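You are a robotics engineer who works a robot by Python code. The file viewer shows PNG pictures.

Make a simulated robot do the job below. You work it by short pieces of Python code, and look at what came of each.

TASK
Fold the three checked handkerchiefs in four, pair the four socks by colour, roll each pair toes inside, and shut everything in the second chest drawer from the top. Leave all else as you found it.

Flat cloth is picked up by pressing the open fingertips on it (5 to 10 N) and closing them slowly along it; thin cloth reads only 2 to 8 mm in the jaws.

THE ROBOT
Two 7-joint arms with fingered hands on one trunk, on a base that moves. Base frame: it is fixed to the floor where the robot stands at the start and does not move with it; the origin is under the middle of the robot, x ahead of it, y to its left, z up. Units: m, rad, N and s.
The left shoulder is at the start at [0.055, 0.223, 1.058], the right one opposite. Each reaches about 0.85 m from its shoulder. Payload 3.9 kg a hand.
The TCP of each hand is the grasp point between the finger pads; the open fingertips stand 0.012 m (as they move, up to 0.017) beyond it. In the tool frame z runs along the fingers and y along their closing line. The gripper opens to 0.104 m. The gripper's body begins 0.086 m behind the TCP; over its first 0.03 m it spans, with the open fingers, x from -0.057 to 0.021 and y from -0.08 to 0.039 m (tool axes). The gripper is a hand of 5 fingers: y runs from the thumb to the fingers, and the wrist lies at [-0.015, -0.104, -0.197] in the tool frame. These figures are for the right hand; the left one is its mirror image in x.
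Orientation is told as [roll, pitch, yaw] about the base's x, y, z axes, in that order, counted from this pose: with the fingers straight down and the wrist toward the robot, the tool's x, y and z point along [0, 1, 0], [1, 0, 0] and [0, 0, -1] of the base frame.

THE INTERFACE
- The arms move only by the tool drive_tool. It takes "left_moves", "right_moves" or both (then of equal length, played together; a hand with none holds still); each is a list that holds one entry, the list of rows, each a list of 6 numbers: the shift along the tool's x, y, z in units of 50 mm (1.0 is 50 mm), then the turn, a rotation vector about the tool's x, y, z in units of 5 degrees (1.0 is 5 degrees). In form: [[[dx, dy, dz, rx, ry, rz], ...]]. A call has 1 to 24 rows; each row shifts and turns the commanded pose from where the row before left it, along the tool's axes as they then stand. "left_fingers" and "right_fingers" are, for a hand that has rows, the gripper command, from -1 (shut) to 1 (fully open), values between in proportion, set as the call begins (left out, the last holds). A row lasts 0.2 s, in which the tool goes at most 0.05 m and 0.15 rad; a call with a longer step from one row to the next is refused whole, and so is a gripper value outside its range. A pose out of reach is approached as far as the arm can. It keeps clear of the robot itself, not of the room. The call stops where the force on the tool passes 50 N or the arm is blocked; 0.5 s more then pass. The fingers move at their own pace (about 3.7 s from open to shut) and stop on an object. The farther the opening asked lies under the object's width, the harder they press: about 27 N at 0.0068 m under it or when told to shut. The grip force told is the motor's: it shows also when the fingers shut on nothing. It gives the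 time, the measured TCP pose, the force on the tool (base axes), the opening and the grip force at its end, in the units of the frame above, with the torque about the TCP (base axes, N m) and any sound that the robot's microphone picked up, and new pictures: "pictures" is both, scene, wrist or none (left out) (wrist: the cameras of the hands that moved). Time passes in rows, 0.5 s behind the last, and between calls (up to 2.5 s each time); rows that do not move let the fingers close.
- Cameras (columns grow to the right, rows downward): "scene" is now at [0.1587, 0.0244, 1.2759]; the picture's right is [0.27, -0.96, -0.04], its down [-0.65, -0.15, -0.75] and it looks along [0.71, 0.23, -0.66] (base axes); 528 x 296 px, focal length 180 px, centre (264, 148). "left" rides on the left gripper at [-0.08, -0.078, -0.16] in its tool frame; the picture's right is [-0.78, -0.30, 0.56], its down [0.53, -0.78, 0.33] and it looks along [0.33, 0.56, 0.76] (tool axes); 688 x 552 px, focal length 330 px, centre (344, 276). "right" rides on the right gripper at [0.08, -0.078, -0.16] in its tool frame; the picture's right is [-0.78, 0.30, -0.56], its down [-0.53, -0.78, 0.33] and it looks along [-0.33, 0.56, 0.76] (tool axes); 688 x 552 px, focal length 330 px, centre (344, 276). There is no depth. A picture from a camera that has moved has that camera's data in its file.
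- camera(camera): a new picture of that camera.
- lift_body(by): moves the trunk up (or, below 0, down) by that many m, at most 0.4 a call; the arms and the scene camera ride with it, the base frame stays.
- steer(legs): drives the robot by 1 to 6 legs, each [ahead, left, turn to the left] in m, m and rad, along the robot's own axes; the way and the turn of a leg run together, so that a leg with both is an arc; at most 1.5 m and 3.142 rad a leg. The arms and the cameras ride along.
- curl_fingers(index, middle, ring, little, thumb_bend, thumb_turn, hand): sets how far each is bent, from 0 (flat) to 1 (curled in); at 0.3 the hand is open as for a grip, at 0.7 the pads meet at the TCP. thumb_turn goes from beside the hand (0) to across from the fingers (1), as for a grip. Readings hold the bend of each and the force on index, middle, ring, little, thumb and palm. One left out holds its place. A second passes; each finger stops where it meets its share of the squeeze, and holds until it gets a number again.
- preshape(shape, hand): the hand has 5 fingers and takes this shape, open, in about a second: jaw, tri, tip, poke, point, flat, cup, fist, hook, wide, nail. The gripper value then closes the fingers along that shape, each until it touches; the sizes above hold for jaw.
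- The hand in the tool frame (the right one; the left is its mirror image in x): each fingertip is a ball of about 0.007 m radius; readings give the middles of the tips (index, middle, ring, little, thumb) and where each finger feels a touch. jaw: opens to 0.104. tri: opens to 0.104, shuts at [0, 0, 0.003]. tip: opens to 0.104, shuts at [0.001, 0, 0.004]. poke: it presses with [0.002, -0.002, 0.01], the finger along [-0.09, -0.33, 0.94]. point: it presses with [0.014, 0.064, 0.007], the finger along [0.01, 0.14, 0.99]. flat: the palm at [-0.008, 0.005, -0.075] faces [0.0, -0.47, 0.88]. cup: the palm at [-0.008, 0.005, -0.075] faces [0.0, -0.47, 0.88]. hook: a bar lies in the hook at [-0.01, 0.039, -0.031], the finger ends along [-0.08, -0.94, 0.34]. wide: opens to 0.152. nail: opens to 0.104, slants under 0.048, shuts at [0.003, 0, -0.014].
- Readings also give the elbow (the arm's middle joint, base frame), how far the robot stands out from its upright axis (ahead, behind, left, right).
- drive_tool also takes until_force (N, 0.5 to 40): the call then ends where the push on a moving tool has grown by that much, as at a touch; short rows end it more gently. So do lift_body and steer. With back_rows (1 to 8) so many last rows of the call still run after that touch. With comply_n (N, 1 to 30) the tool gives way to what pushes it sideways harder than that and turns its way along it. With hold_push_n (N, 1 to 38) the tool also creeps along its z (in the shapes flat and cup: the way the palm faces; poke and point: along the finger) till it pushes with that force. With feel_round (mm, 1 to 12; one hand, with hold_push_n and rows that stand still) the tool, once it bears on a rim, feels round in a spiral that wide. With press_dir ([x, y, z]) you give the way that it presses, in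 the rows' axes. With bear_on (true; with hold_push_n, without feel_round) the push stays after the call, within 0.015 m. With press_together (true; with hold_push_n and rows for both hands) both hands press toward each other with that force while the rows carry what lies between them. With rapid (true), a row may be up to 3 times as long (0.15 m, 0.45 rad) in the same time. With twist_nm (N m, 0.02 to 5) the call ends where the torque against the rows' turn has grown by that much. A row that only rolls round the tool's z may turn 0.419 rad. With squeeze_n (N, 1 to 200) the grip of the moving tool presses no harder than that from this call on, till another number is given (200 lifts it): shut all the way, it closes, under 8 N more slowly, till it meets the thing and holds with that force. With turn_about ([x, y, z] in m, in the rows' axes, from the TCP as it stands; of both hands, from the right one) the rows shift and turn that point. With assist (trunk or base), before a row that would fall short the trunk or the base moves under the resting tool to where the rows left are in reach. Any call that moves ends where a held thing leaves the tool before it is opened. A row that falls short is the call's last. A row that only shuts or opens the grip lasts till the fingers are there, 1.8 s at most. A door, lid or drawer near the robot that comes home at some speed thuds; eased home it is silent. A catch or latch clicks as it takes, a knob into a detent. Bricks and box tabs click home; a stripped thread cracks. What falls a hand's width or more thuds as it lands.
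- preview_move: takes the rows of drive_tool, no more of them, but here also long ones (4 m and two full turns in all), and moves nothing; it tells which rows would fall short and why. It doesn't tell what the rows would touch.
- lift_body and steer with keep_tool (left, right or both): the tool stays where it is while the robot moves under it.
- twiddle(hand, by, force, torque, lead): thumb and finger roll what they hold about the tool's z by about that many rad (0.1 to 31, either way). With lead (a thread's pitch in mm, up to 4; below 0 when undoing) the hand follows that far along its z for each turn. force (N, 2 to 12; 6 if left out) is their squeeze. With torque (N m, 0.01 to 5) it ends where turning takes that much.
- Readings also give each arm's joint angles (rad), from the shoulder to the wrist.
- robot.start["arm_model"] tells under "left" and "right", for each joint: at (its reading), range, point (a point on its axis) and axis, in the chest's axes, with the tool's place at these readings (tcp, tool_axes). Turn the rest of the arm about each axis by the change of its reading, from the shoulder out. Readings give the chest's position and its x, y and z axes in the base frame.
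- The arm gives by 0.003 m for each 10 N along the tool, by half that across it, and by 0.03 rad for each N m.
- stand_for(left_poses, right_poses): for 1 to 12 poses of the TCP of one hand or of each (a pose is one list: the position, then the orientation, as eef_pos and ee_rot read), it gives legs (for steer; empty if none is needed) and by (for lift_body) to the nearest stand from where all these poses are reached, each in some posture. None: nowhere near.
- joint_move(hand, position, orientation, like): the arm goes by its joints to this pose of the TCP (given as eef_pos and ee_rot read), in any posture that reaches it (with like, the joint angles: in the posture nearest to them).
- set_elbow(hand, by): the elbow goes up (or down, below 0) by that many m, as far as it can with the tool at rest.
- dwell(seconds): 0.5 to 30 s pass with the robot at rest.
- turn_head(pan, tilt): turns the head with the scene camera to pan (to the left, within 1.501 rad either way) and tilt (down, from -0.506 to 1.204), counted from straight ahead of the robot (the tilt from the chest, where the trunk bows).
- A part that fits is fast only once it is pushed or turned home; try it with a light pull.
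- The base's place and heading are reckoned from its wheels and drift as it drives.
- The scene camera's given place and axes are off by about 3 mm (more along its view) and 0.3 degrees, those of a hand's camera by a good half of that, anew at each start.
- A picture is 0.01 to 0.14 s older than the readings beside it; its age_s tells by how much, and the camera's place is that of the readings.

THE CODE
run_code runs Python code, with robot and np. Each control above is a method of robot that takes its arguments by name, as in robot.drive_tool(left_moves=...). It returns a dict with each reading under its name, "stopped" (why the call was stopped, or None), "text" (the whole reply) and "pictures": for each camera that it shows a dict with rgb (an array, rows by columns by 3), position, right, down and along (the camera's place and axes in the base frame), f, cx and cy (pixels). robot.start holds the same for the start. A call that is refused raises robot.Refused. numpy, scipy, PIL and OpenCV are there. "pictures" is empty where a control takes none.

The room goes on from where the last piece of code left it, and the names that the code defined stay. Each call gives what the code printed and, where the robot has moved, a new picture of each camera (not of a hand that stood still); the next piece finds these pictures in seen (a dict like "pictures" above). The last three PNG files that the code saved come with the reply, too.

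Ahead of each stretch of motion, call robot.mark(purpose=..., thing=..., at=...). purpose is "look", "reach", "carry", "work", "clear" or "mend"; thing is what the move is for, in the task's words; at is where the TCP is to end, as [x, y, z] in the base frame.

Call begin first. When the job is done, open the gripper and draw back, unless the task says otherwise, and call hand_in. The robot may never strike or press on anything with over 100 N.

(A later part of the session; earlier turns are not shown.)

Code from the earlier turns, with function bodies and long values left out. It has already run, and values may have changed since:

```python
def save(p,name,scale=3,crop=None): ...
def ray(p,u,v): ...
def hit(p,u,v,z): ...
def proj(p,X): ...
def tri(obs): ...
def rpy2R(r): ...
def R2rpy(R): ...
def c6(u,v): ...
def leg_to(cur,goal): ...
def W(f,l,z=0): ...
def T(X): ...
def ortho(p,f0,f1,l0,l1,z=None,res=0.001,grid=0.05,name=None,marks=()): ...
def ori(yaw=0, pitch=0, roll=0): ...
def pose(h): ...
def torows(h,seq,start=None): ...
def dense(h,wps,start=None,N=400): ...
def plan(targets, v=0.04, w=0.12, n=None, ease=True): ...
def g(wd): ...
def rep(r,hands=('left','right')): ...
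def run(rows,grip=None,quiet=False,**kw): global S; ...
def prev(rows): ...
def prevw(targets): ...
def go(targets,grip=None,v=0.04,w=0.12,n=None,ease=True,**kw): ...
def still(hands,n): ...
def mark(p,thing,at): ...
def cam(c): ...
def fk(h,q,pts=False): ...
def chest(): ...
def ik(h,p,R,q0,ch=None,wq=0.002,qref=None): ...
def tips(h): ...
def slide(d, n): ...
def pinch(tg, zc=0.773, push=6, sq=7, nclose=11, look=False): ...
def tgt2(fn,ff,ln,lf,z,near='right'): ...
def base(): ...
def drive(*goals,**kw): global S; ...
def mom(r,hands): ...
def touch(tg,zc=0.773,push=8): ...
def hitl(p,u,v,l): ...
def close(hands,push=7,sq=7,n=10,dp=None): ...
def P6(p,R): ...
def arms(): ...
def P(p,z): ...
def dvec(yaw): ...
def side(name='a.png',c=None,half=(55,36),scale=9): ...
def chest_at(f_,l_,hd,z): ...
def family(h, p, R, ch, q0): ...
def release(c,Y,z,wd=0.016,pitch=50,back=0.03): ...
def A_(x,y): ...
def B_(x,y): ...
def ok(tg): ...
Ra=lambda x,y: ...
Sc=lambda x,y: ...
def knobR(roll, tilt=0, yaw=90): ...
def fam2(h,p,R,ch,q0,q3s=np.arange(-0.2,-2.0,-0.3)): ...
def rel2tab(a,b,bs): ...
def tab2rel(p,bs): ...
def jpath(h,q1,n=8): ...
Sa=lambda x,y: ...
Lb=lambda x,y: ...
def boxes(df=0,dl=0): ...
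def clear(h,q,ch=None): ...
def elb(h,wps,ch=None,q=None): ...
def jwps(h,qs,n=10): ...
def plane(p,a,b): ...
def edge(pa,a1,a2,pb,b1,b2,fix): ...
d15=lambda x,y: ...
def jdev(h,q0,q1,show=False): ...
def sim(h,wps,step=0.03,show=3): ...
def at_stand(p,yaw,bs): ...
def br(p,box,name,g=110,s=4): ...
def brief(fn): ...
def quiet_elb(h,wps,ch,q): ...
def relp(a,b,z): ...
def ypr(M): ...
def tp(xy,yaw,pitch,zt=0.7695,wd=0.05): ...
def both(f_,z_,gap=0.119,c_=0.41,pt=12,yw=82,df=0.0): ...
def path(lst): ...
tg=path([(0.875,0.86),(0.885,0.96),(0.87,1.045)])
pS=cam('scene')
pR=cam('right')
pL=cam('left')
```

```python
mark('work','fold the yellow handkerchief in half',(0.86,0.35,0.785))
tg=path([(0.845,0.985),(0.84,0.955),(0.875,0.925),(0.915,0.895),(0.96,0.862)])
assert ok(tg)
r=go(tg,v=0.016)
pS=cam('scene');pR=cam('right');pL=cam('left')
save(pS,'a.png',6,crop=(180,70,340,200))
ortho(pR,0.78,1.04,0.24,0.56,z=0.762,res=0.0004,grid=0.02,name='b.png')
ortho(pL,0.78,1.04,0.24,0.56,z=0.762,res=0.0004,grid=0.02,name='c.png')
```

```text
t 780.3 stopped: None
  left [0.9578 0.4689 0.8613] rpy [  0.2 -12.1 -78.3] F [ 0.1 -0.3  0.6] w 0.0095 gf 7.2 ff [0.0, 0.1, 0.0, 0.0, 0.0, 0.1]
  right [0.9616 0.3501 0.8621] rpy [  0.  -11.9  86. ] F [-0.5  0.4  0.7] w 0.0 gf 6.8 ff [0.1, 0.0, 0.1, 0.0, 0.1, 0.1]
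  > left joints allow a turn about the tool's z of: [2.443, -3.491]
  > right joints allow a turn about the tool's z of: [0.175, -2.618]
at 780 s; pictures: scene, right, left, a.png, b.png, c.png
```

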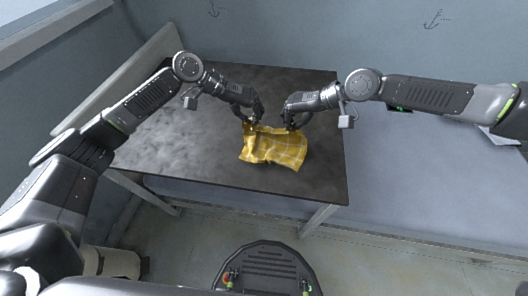

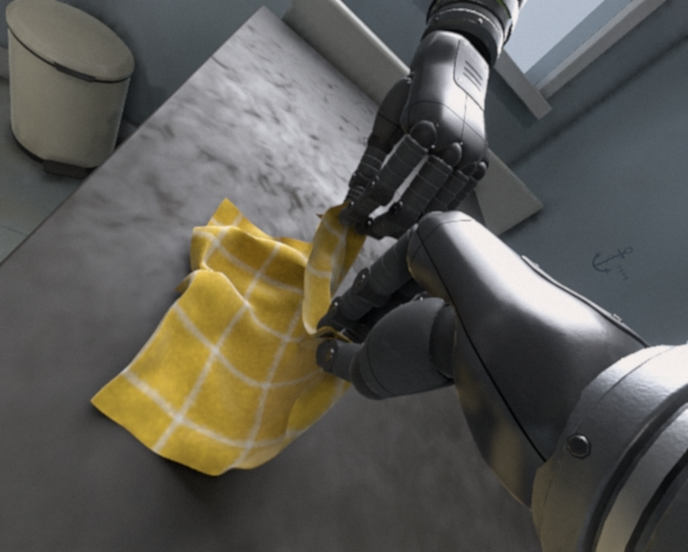

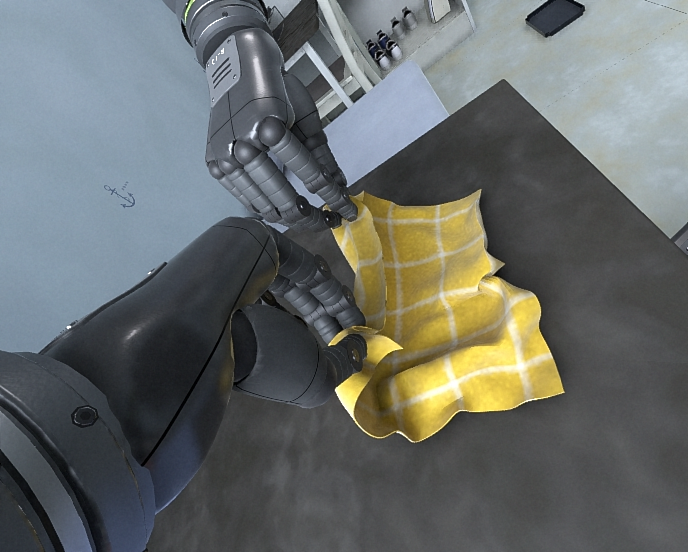

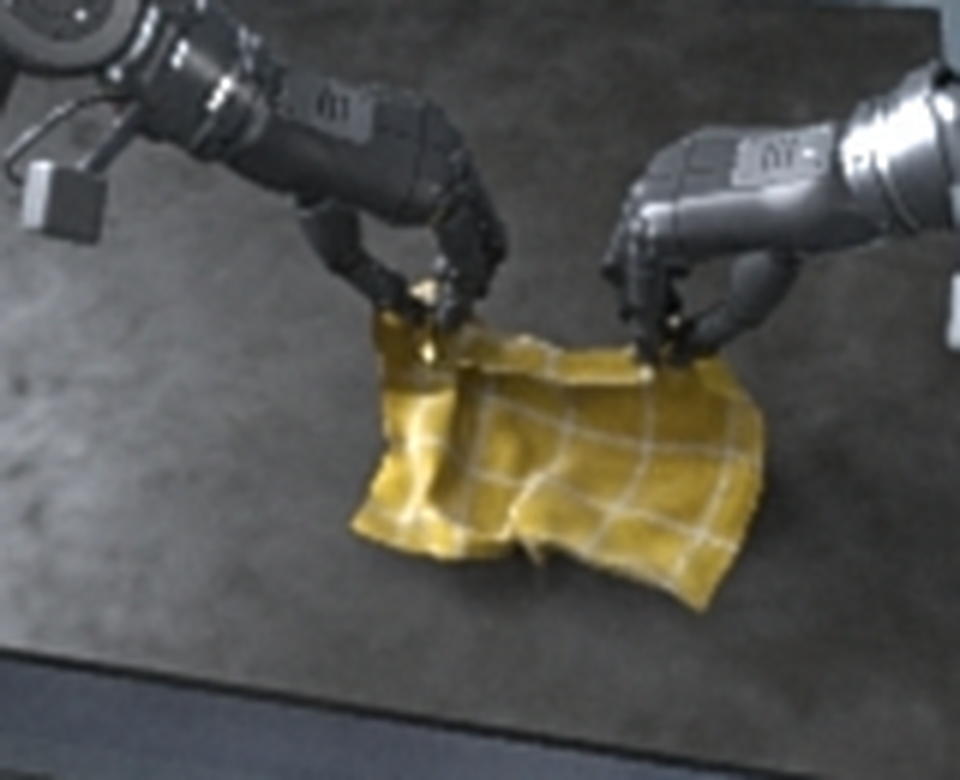

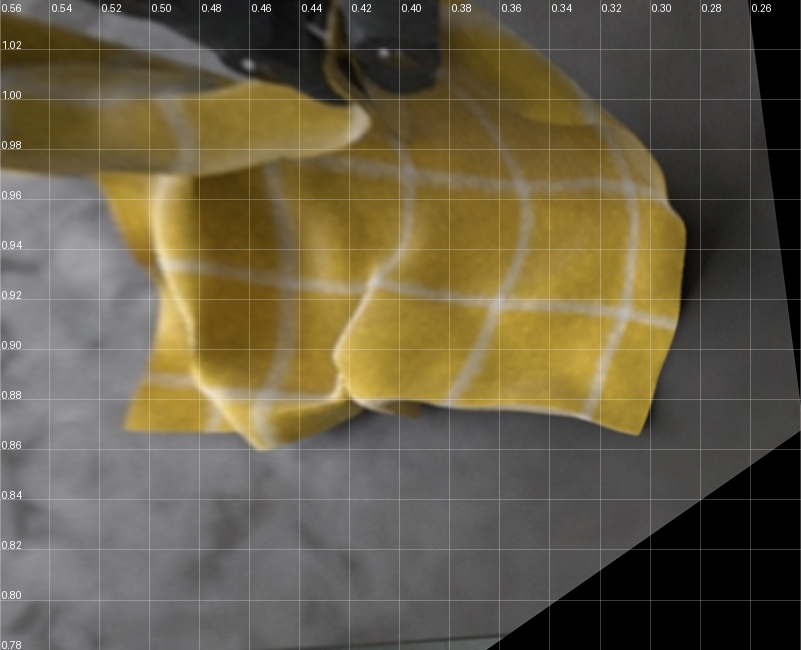

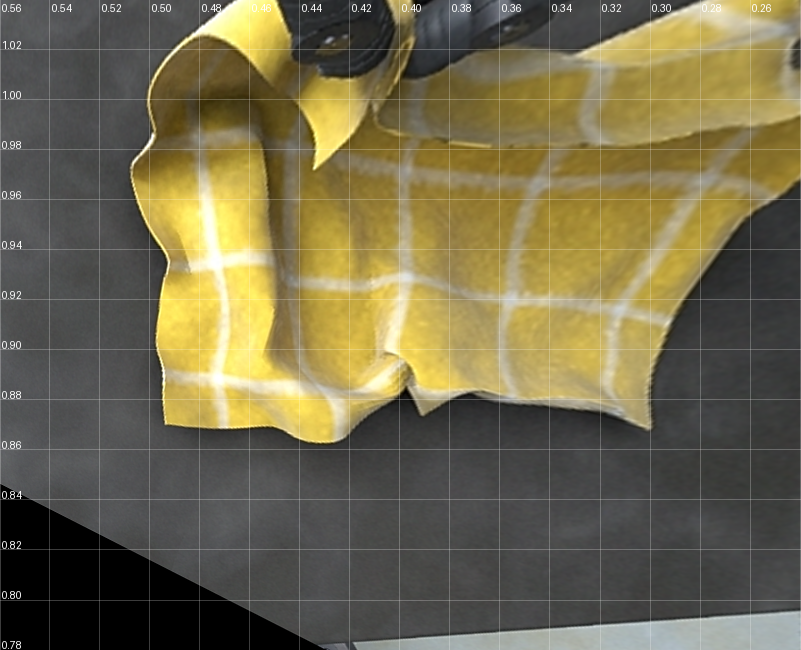

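```python
tg=path([(0.995,0.85),(1.035,0.835)])
assert ok(tg)
r=go(tg,v=0.012)
pS=cam('scene');pR=cam('right');pL=cam('left')
save(pS,'a.png',6,crop=(180,70,340,200))
ortho(pR,0.84,1.10,0.24,0.56,z=0.762,res=0.0004,grid=0.02,name='b.png')
ortho(pL,0.84,1.10,0.24,0.56,z=0.762,res=0.0004,grid=0.02,name='c.png')
```

```text
t 782.9 stopped: None
  left [1.0328 0.4705 0.8348] rpy [  0.2 -12.1 -78.3] F [0.4 0.1 0.5] w 0.0095 gf 7.0 ff [0.0, 0.1, 0.0, 0.0, 0.0, 0.0]
  right [1.0371 0.3503 0.8348] rpy [  0.  -11.9  86. ] F [-0.5  0.6  0.8] w 0.0 gf 7.4 ff [0.0, 0.0, 0.1, 0.1, 0.0, 0.0]
  > left joints allow a turn about the tool's z of: [0.873, -3.84]
  > right joints allow a turn about the tool's z of: [0.349, -1.396]
at 783 s; pictures: scene, right, left, a.png, b.png, c.png
```

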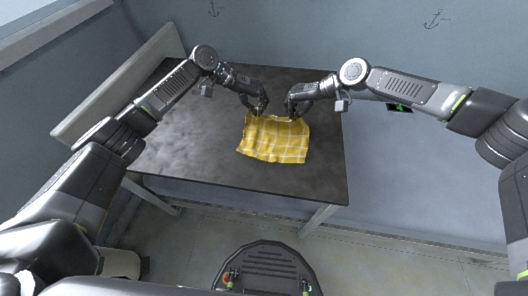

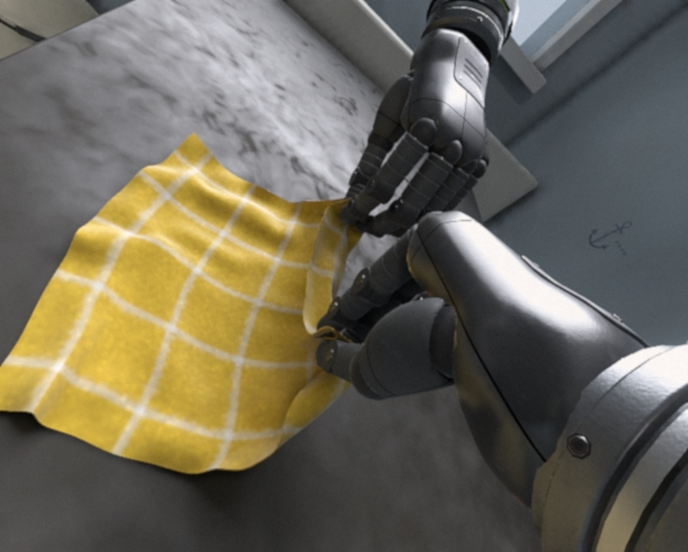

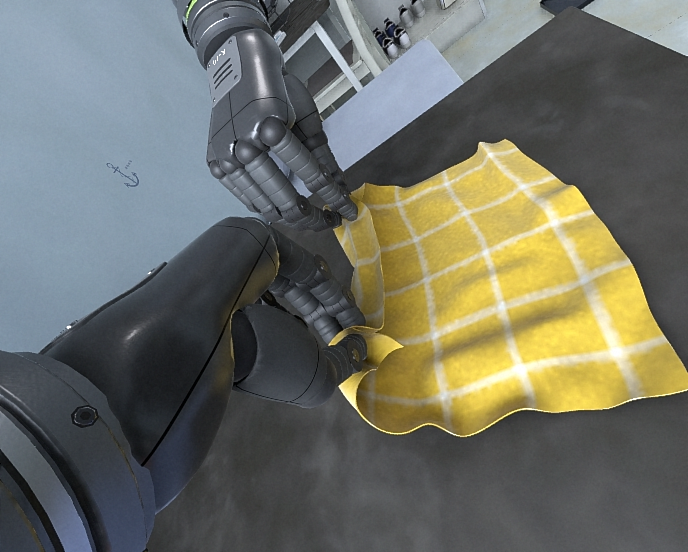

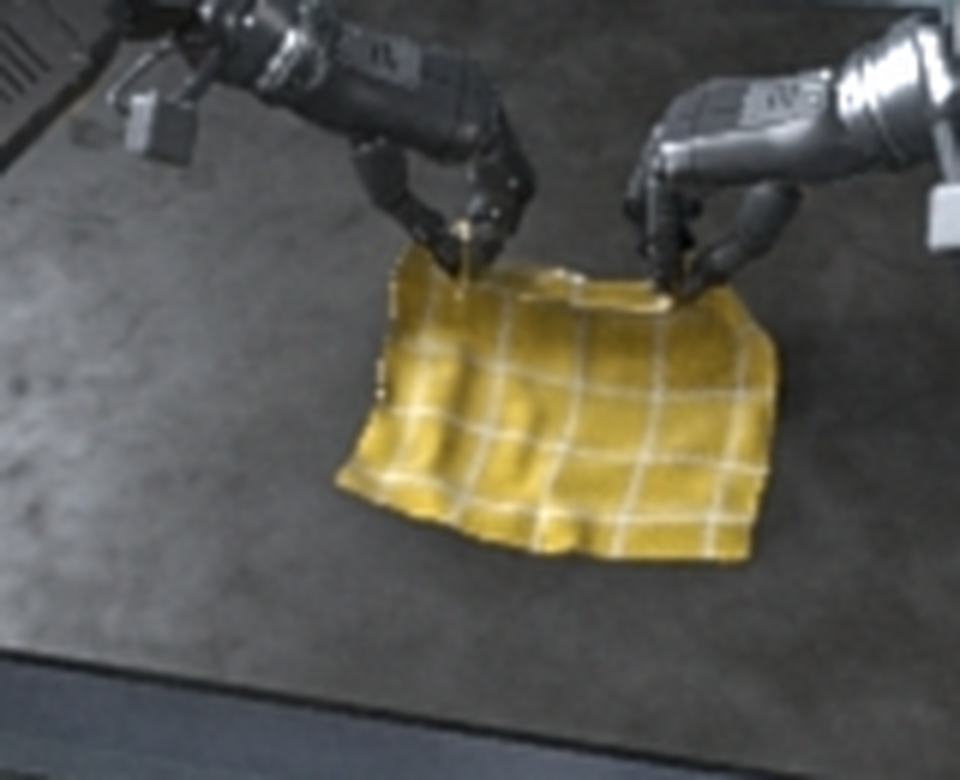

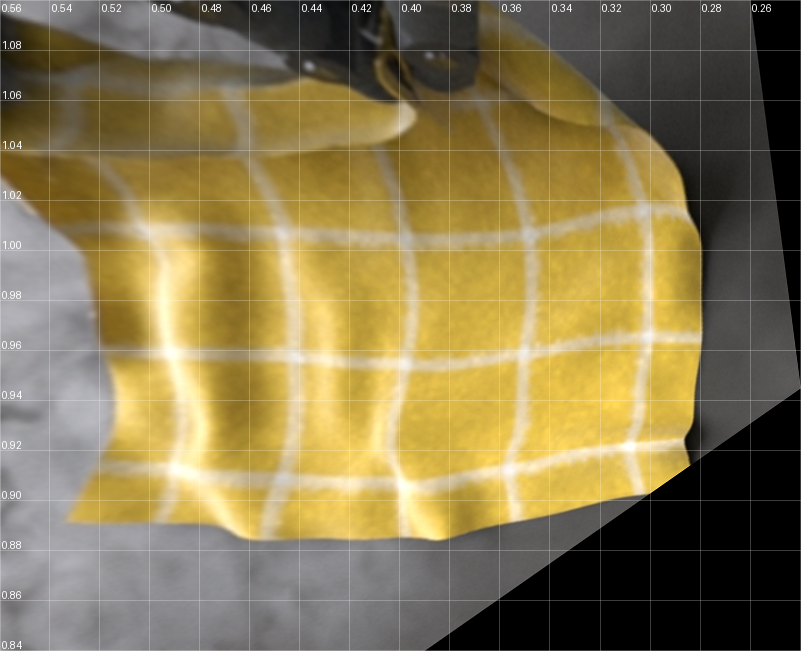

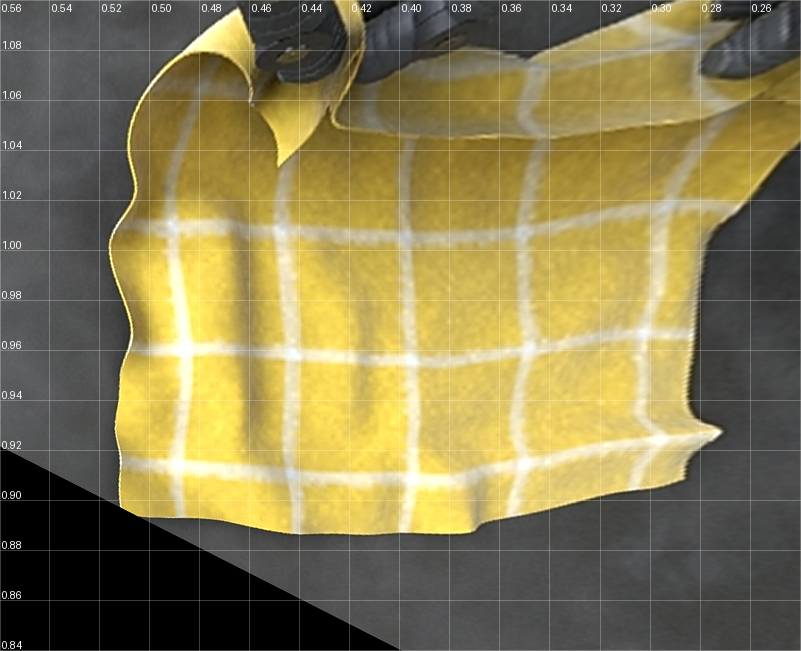

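```python
tg=path([dict(f_=1.0,z_=0.848,c_=0.407,df=0.001),dict(f_=0.958,z_=0.835,c_=0.404,df=0.002,pt=11),dict(f_=0.925,z_=0.806,c_=0.401,df=0.002,pt=9),dict(f_=0.912,z_=0.789,c_=0.40,df=0.002,pt=8)])
assert ok(tg)
r=go(tg,v=0.014)
pS=cam('scene');pR=cam('right');pL=cam('left')
save(pS,'a.png',6,crop=(180,90,340,200))
ortho(pR,0.82,1.06,0.24,0.56,z=0.765,res=0.0004,grid=0.02,name='b.png')
ortho(pL,0.82,1.06,0.24,0.56,z=0.765,res=0.0004,grid=0.02,name='c.png')
```

```text
t 785.7 stopped: None
  left [0.9076 0.4591 0.7902] rpy [ -0.6  -8.  -77.5] F [0.6 0.1 0.3] w 0.0094 gf 7.3 ff [0.1, 0.1, 0.0, 0.1, 0.0, 0.1]
  right [0.916  0.3412 0.7896] rpy [ 0.2 -8.1 86.2] F [-0.1  0.5  0.6] w 0.0 gf 7.3 ff [0.1, 0.1, 0.1, 0.0, 0.0, 0.0]
  > left joints allow a turn about the tool's z of: [2.618, -2.094]
  > right joints allow a turn about the tool's z of: [0.0, -2.793]
at 786 s; pictures: scene, right, left, a.png, b.png, c.png
```

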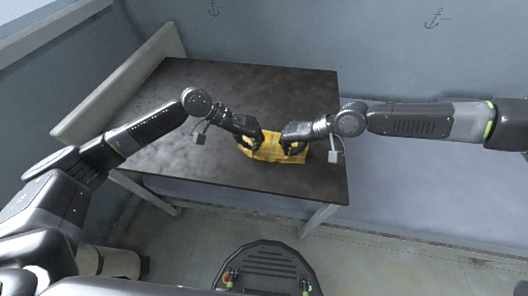

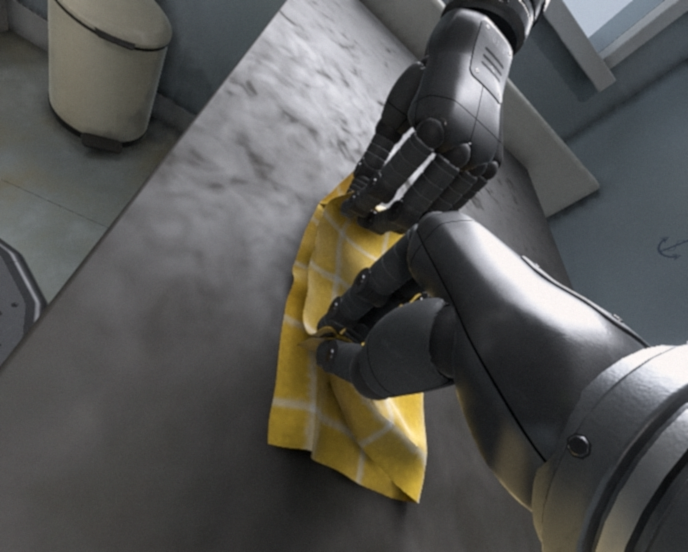

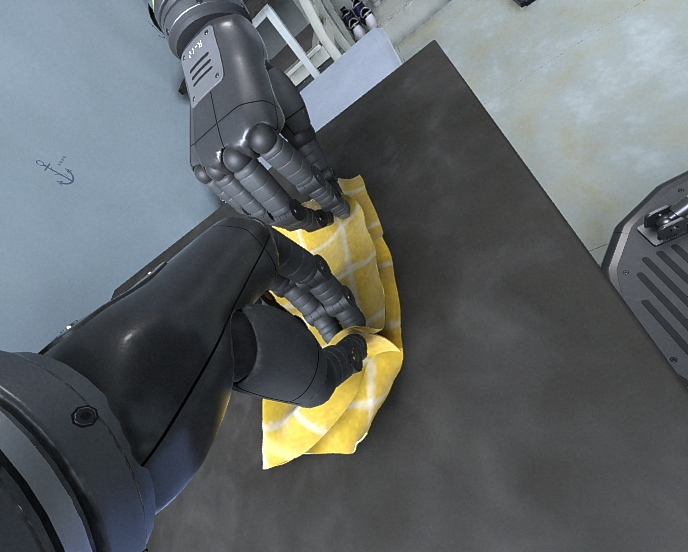

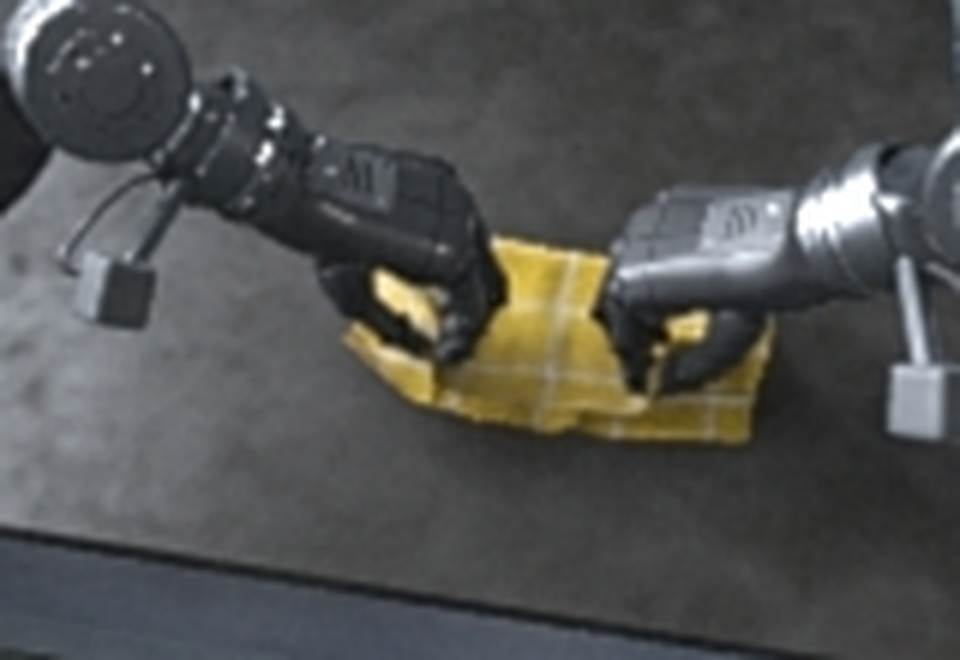

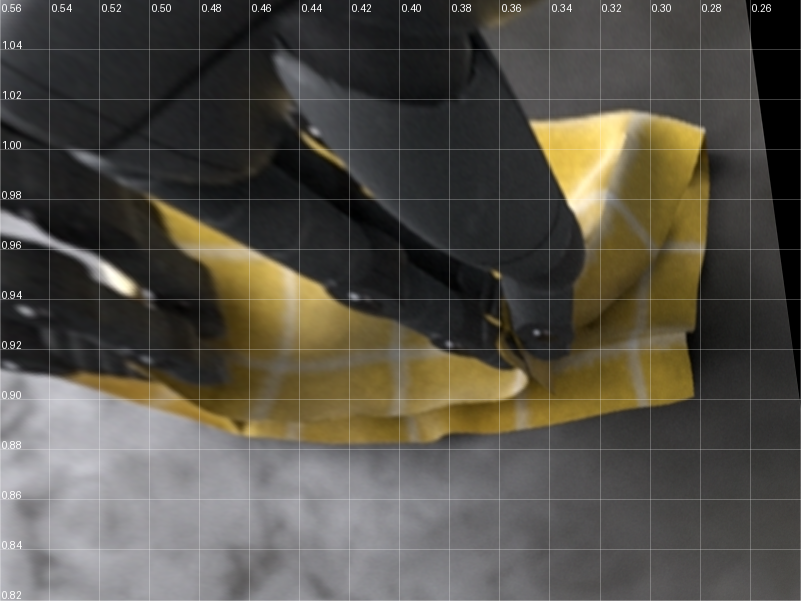

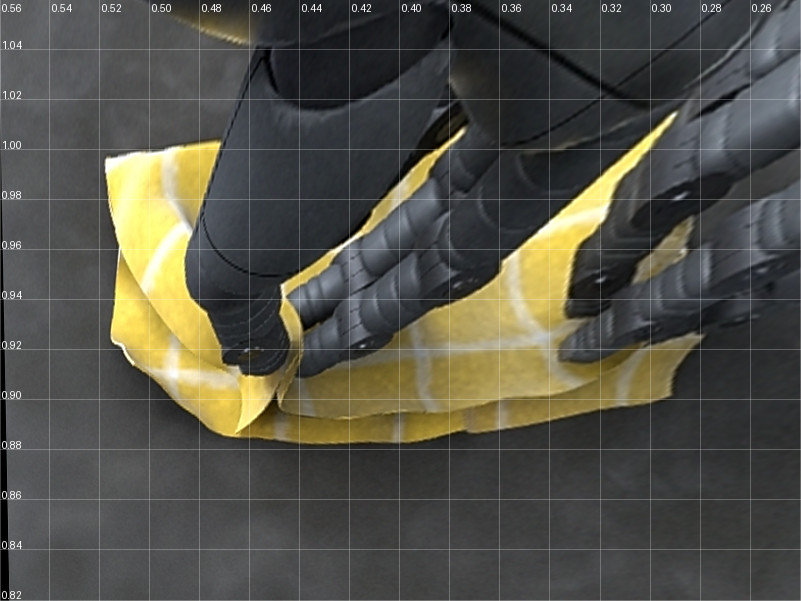

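```python
tg1={'left':[((0.906,0.4595,0.7755),ori(-80,3))],'right':[((0.915,0.3405,0.7755),ori(88,3))]}
tg2={'left':[((0.907,0.482,0.775),ori(-86,2))],'right':[((0.916,0.318,0.775),ori(90,2))]}
assert ok({h:tg1[h]+tg2[h] for h in tg1})
r=go(tg1,n=3)
r=go(tg2,grip={'left':0.052,'right':0.05},n=9,ease=False)
pR=cam('right');pL=cam('left')
ortho(pR,0.84,1.06,0.24,0.56,z=0.765,res=0.0004,grid=0.02,name='b.png')
ortho(pL,0.84,1.06,0.24,0.56,z=0.765,res=0.0004,grid=0.02,name='c.png')
```

```text
t 786.7 stopped: None
  left [0.906  0.46   0.7756] rpy [  0.4  -2.9 -80.1] F [ 0.6 -0.1  0.8] w 0.0094 gf 6.4 ff [0.0, 0.0, 0.0, 0.0, 0.1, 0.1]
  right [0.9152 0.3405 0.775 ] rpy [-0.1 -3.  88. ] F [-0.   0.7  0.9] w 0.0 gf 7.2 ff [0.0, 0.1, 0.1, 0.0, 0.0, 0.1]
  > left joints allow a turn about the tool's z of: [2.618, -2.094]
  > right joints allow a turn about the tool's z of: [0.0, -2.793]
t 788.9 stopped: None
  left [0.9069 0.4811 0.7748] rpy [  0.   -1.8 -85.8] F [0.2 0.4 0.1] w 0.0508 gf 0.1 ff [0.1, 0.0, 0.0, 0.0, 0.1, 0.0]
  right [0.9156 0.3173 0.775 ] rpy [-0.1 -2.  89.9] F [-0.3  0.6  0.5] w 0.049 gf 0.1 ff [0.0, 0.0, 0.1, 0.0, 0.1, 0.0]
  > left joints allow a turn about the tool's z of: [2.443, -3.316]
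  > right joints allow a turn about the tool's z of: [0.0, -2.793]
at 789 s; pictures: scene, right, left, b.png, c.png
```

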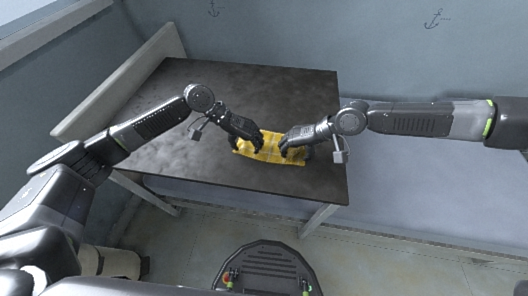

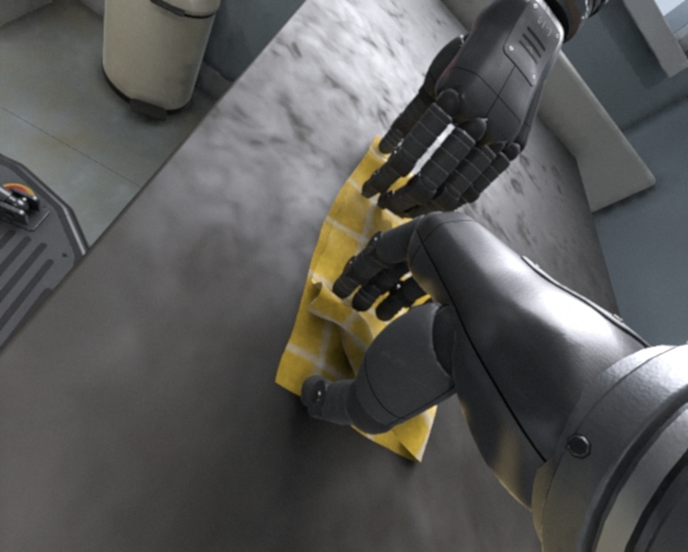

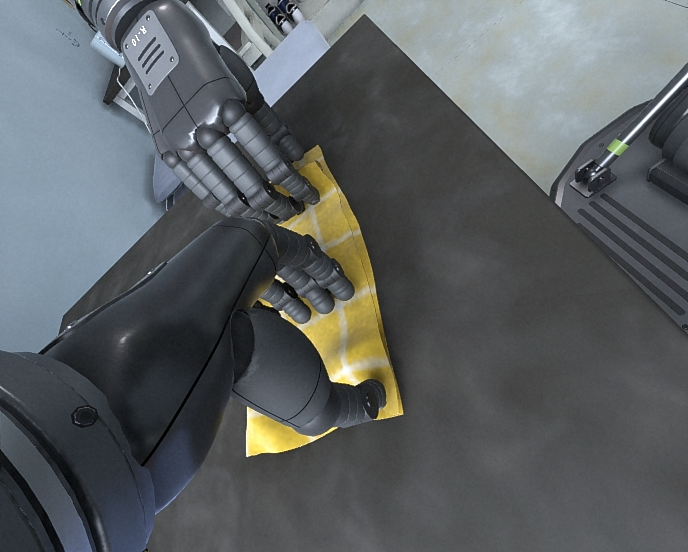

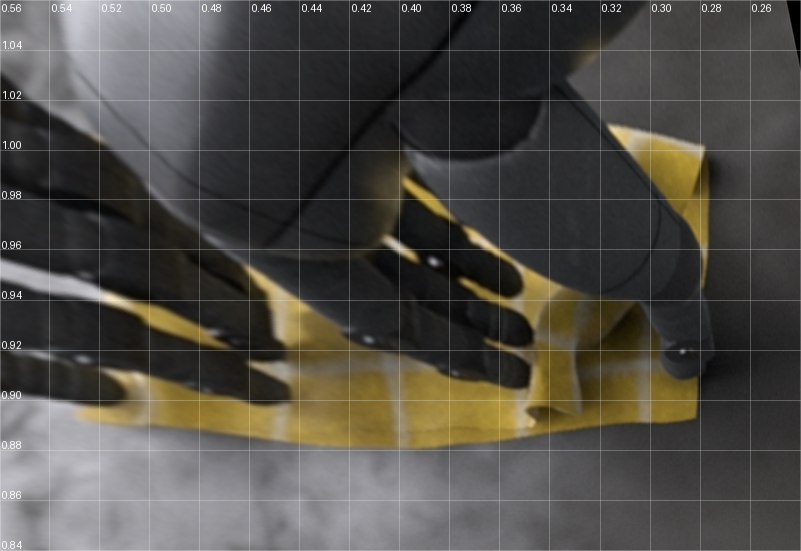

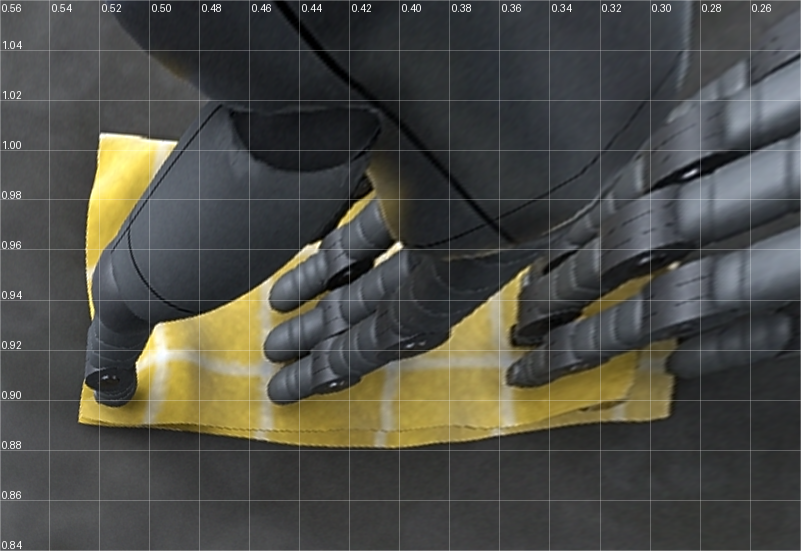

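```python
tg={'left':[((0.907,0.485,0.80),ori(-86,2)),((0.91,0.51,0.83),ori(-84,0))],'right':[((0.916,0.318,0.80),ori(90,2)),((0.925,0.285,0.83),ori(85,0))]}
assert ok(tg)
mark('clear','yellow handkerchief',(0.925,0.285,0.83))
r=go(tg,v=0.014)
pS=cam('scene');pR=cam('right');pL=cam('left')
save(pR,'a.png',4,crop=(180,170,400,420))
ortho(pR,0.84,1.06,0.24,0.56,z=0.765,res=0.0004,grid=0.02,name='b.png')
ortho(pL,0.84,1.06,0.24,0.56,z=0.765,res=0.0004,grid=0.02,name='c.png')
```

```text
t 790.8 stopped: None
  left [0.9106 0.5105 0.8293] rpy [ -0.3  -0.5 -84.3] F [0.7 0.  0.4] w 0.0508 gf 0.0 ff [0.0, 0.1, 0.1, 0.0, 0.0, 0.1]
  right [0.9253 0.2853 0.8303] rpy [ 0.   0.  85.2] F [-0.1  0.7  0.5] w 0.049 gf 0.0 ff [0.0, 0.1, 0.0, 0.1, 0.0, 0.0]
  > left joints allow a turn about the tool's z of: [2.443, -3.316]
  > right joints allow a turn about the tool's z of: [0.175, -2.793]
at 791 s; pictures: scene, right, left, a.png, b.png, c.png
```

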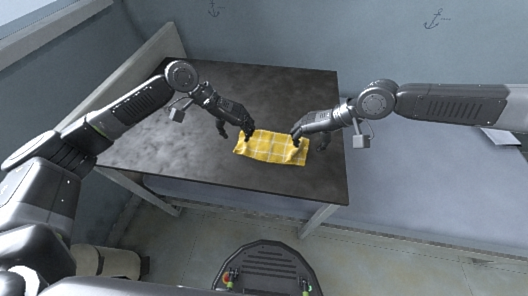

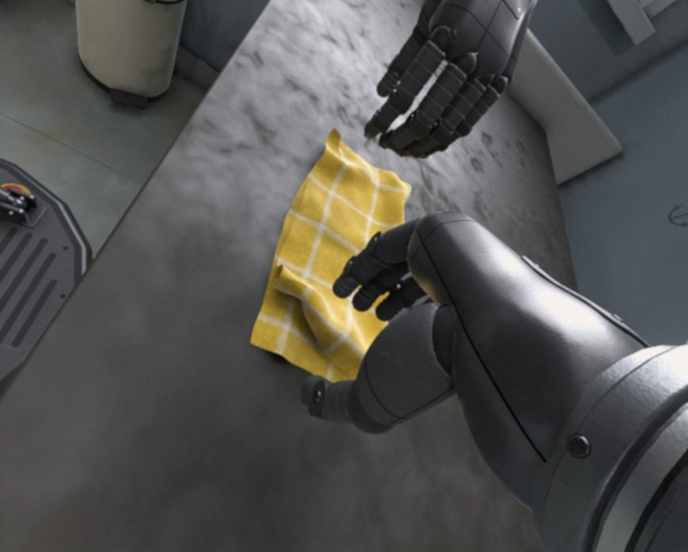

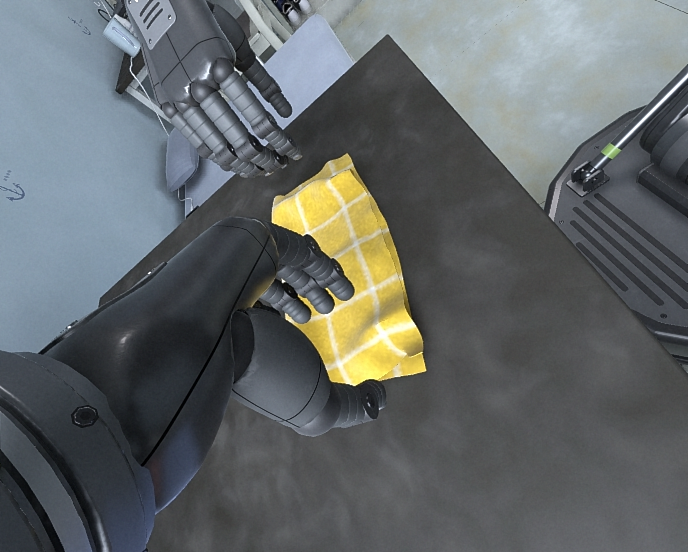

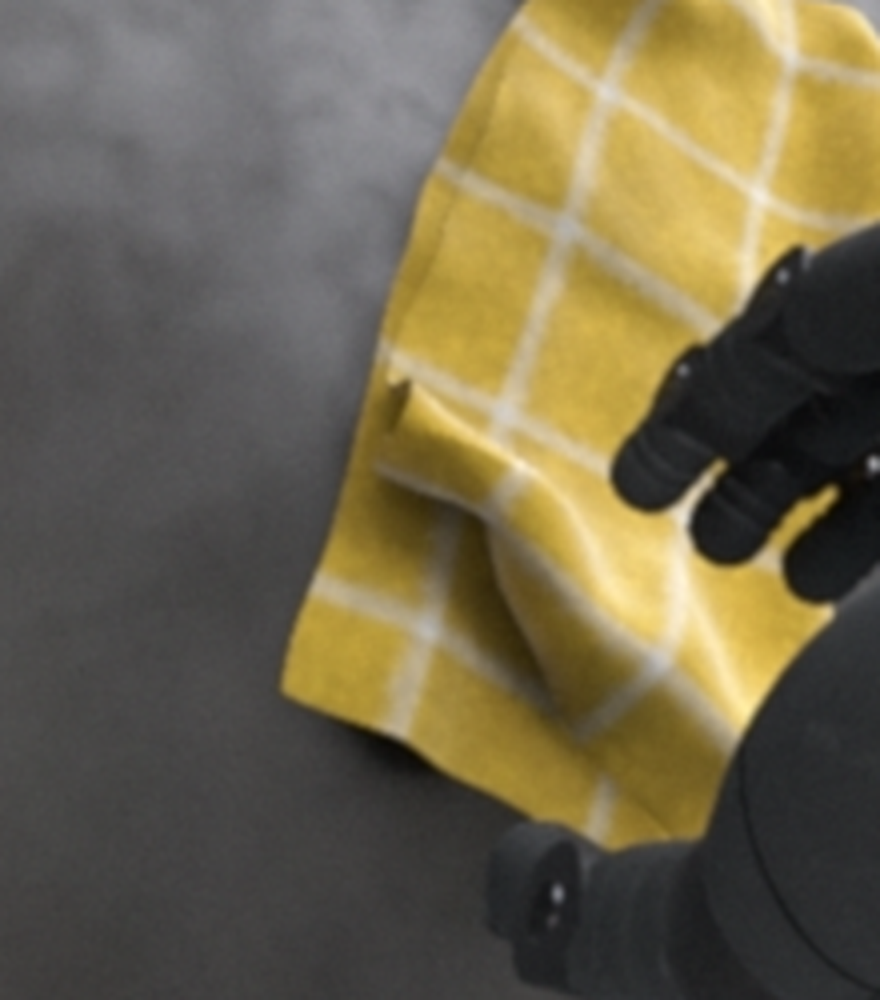

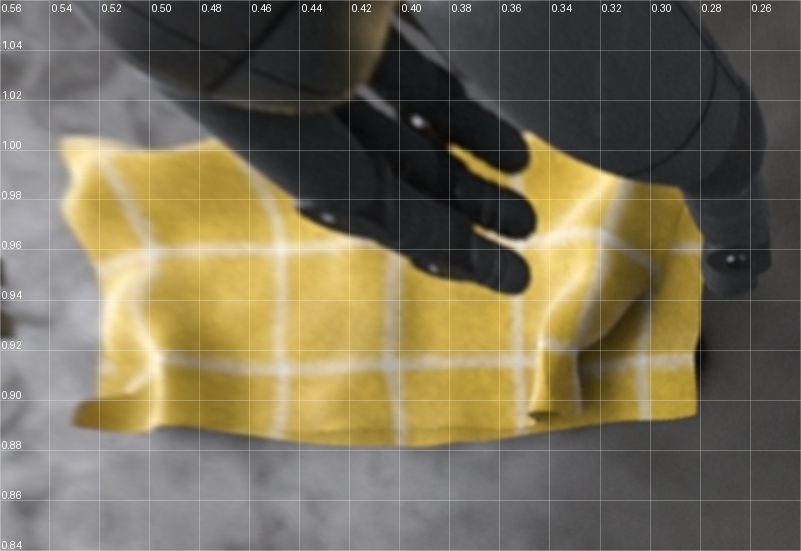

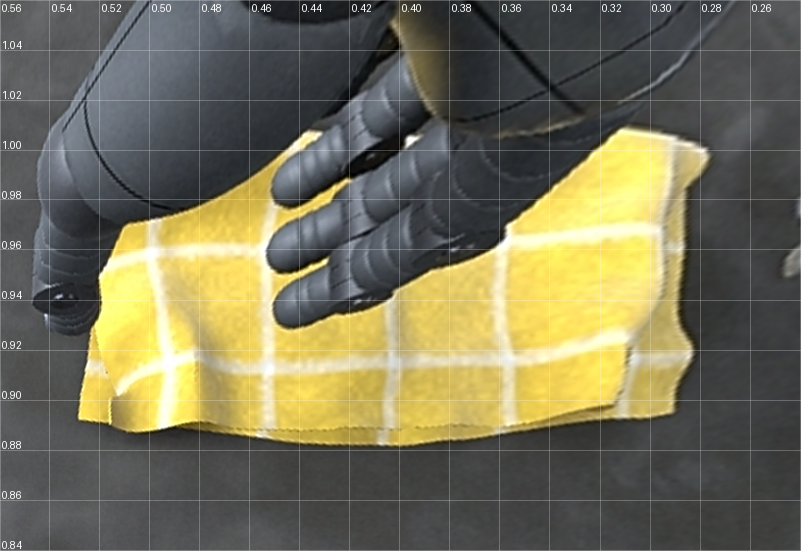

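```python
RRp=ori(90,-0.6);pRp=(0.940,0.402)
tg={'right':[((0.936,0.375,0.815),ori(89,0)),((*pRp,0.783),RRp)],'left':[((0.92,0.58,0.84),ori(-78,0)),((0.925,0.62,0.845),ori(-70,0))]}
assert ok(tg)
mark('reach','yellow handkerchief at its middle line',(*pRp,0.773))
r=go(tg,v=0.02)
r=touch({'right':(pRp,RRp)},zc=0.773,push=8)
print(tips('right'))
pR=cam('right');pL=cam('left')
save(pR,'a.png',2.5,crop=(170,130,520,552));save(pL,'b.png',4,crop=(280,60,520,300))
```

```text
t 793.6 stopped: None
  right [0.94   0.4012 0.7832] rpy [ 0.2  0.5 89.7] F [-0.1  0.6  0.5] w 0.049 gf 0.1 ff [0.0, 0.0, 0.0, 0.1, 0.0, 0.0]
  left [0.9247 0.6194 0.8456] rpy [  0.1   0.1 -70.2] F [0.4 0.1 0.4] w 0.0508 gf 0.1 ff [0.0, 0.0, 0.0, 0.1, 0.0, 0.1]
  > left joints allow a turn about the tool's z of: [2.443, -3.316]
  > right joints allow a turn about the tool's z of: [0.175, -2.443]
t 794.9 stopped: None
  right [0.9408 0.4035 0.7723] rpy [-0.5  0.2 90.2] F [-2.1 -0.2  9.8] w 0.0496 gf 0.0 ff [0.0, 0.0, 0.1, 0.0, 0.0, 0.0]
  > left_mean force: [0.23, -0.66, 0.51]
  > right_mean force: [-0.09, 1.82, 10.35]
  > right joints allow a turn about the tool's z of: [0.0, -2.443]
  right Fz 9.8 M tool [-0.11 -0.11 -0.02] tip z [0.7685 0.7688 0.7719 0.7849 0.7689]
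[[0.9347 0.435  0.7685]
 [0.952  0.4344 0.7688]
 [0.9684 0.4371 0.7719]
 [0.9832 0.4391 0.7849]
 [0.9413 0.3703 0.7689]]
at 795 s; pictures: scene, right, left, a.png, b.png
```

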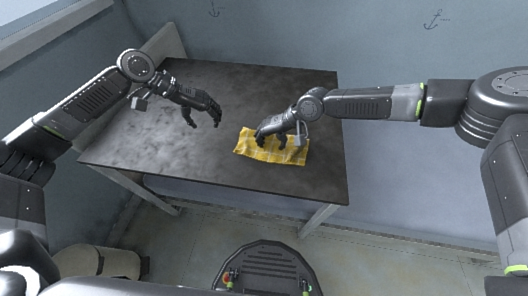

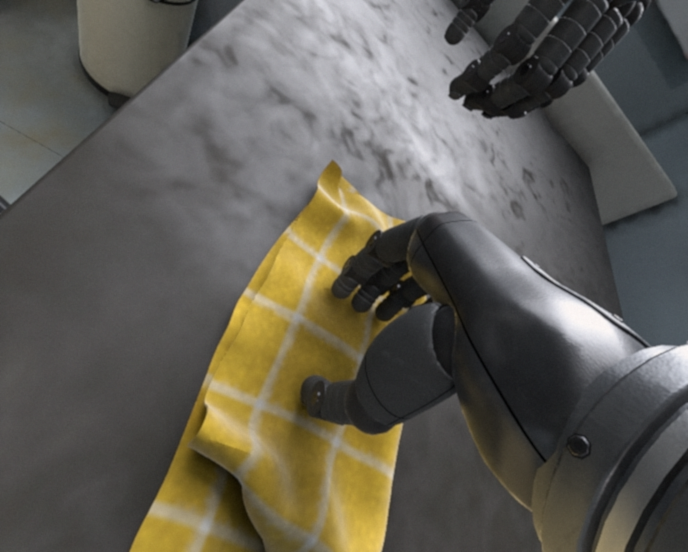

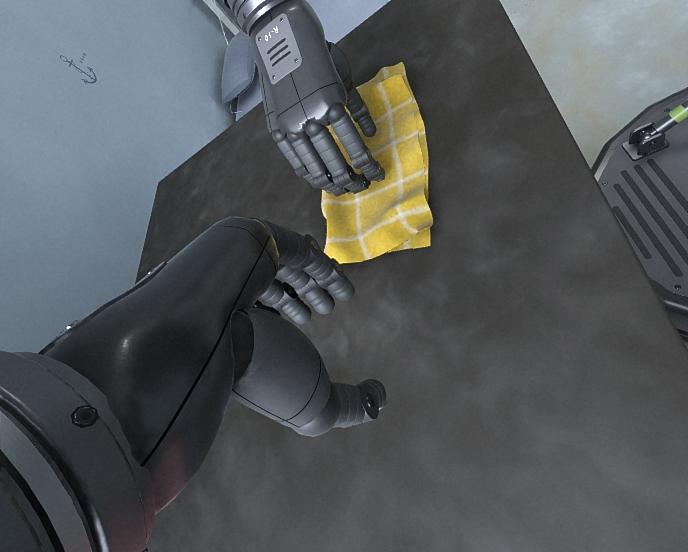

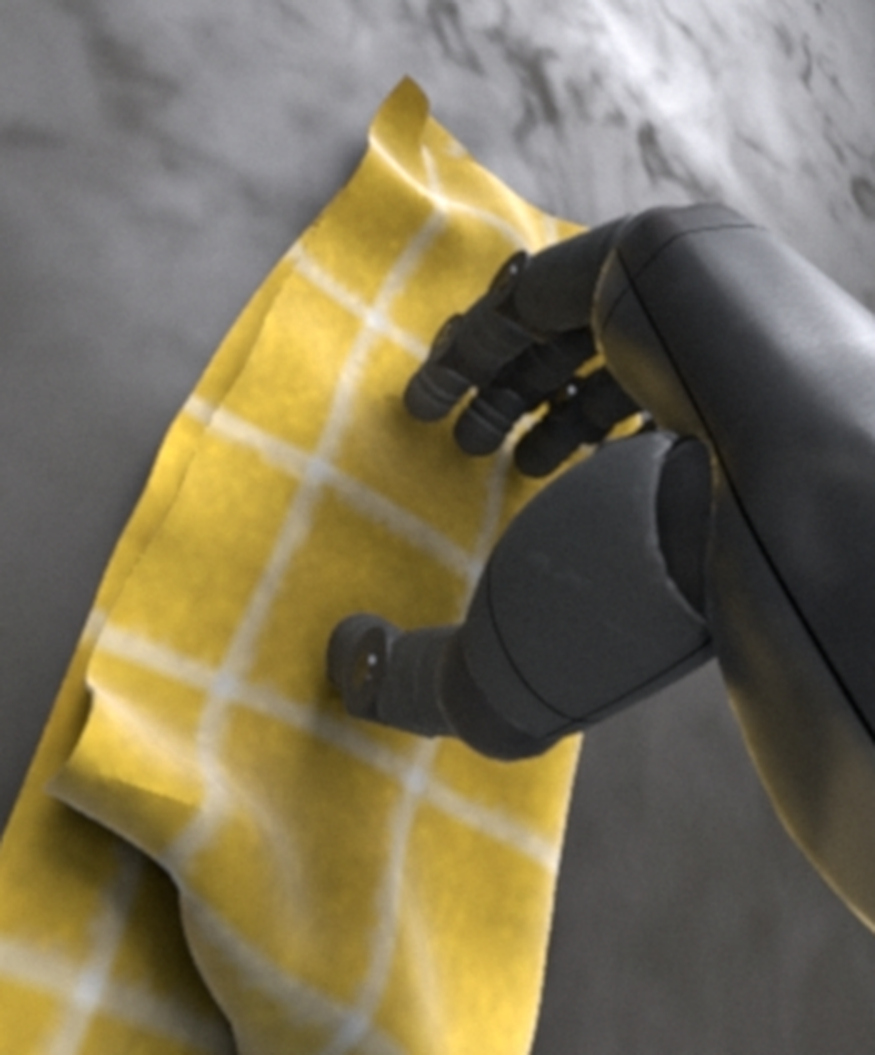

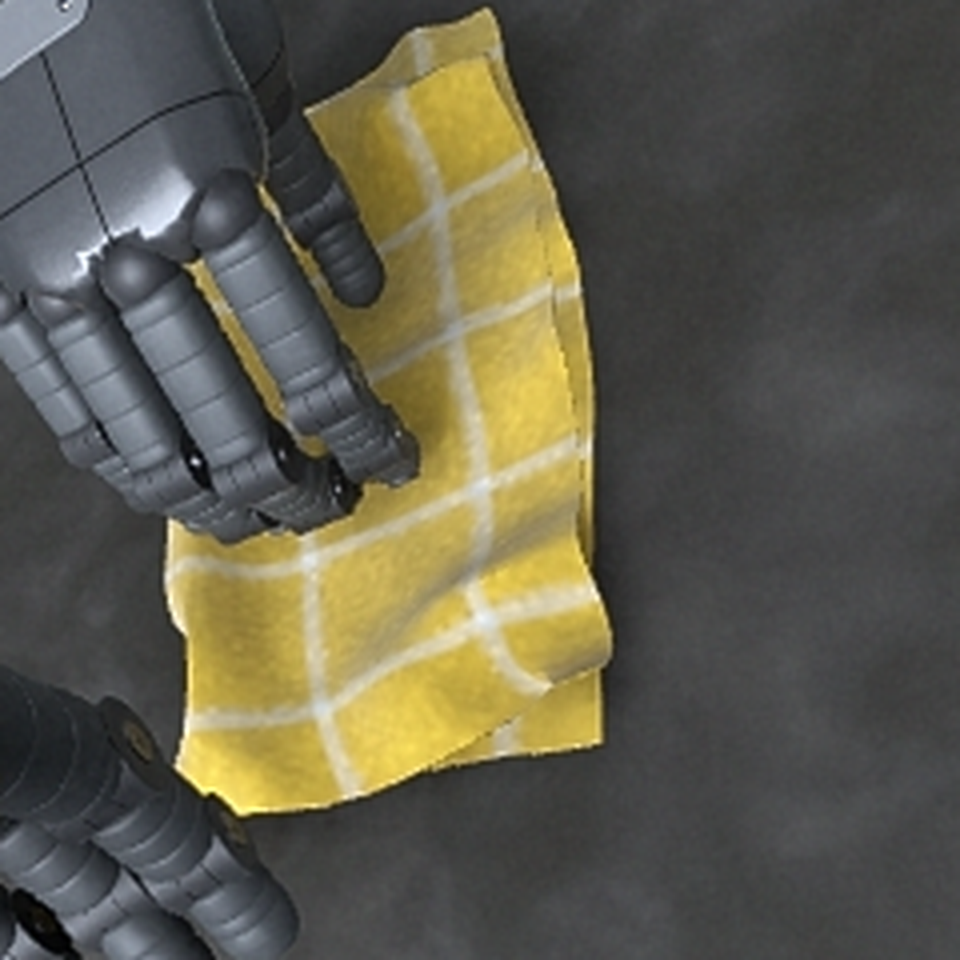

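```python
mark('work','fold the yellow handkerchief in four',(0.94,0.402,0.92))
r=close(['right'],push=8,sq=7,n=11)
pR=cam('right');pL=cam('left');pS=cam('scene')
save(pR,'a.png',3,crop=(170,170,480,520));save(pL,'b.png',4,crop=(280,60,520,300));save(pS,'c.png',8,crop=(220,110,330,185))
```

```text
t 799.9 stopped: None
  right [0.9411 0.4032 0.7736] rpy [-0.6  0.6 90.2] F [-0.2  1.3  7.8] w 0.0 gf 7.1 ff [0.0, 0.1, 0.1, 0.0, 0.1, 0.1]
  > left_mean force: [0.17, -0.56, 0.58]
  > right_mean force: [1.09, 0.07, 7.68]
  > right joints allow a turn about the tool's z of: [0.0, -2.443]
right [[0.0063, 0.0062, 0.0055], [-0.0108, 0.0037, 0.005], [0.0011, -0.0088, 0.0033]]
at 800 s; pictures: scene, right, a.png, b.png, c.png
```

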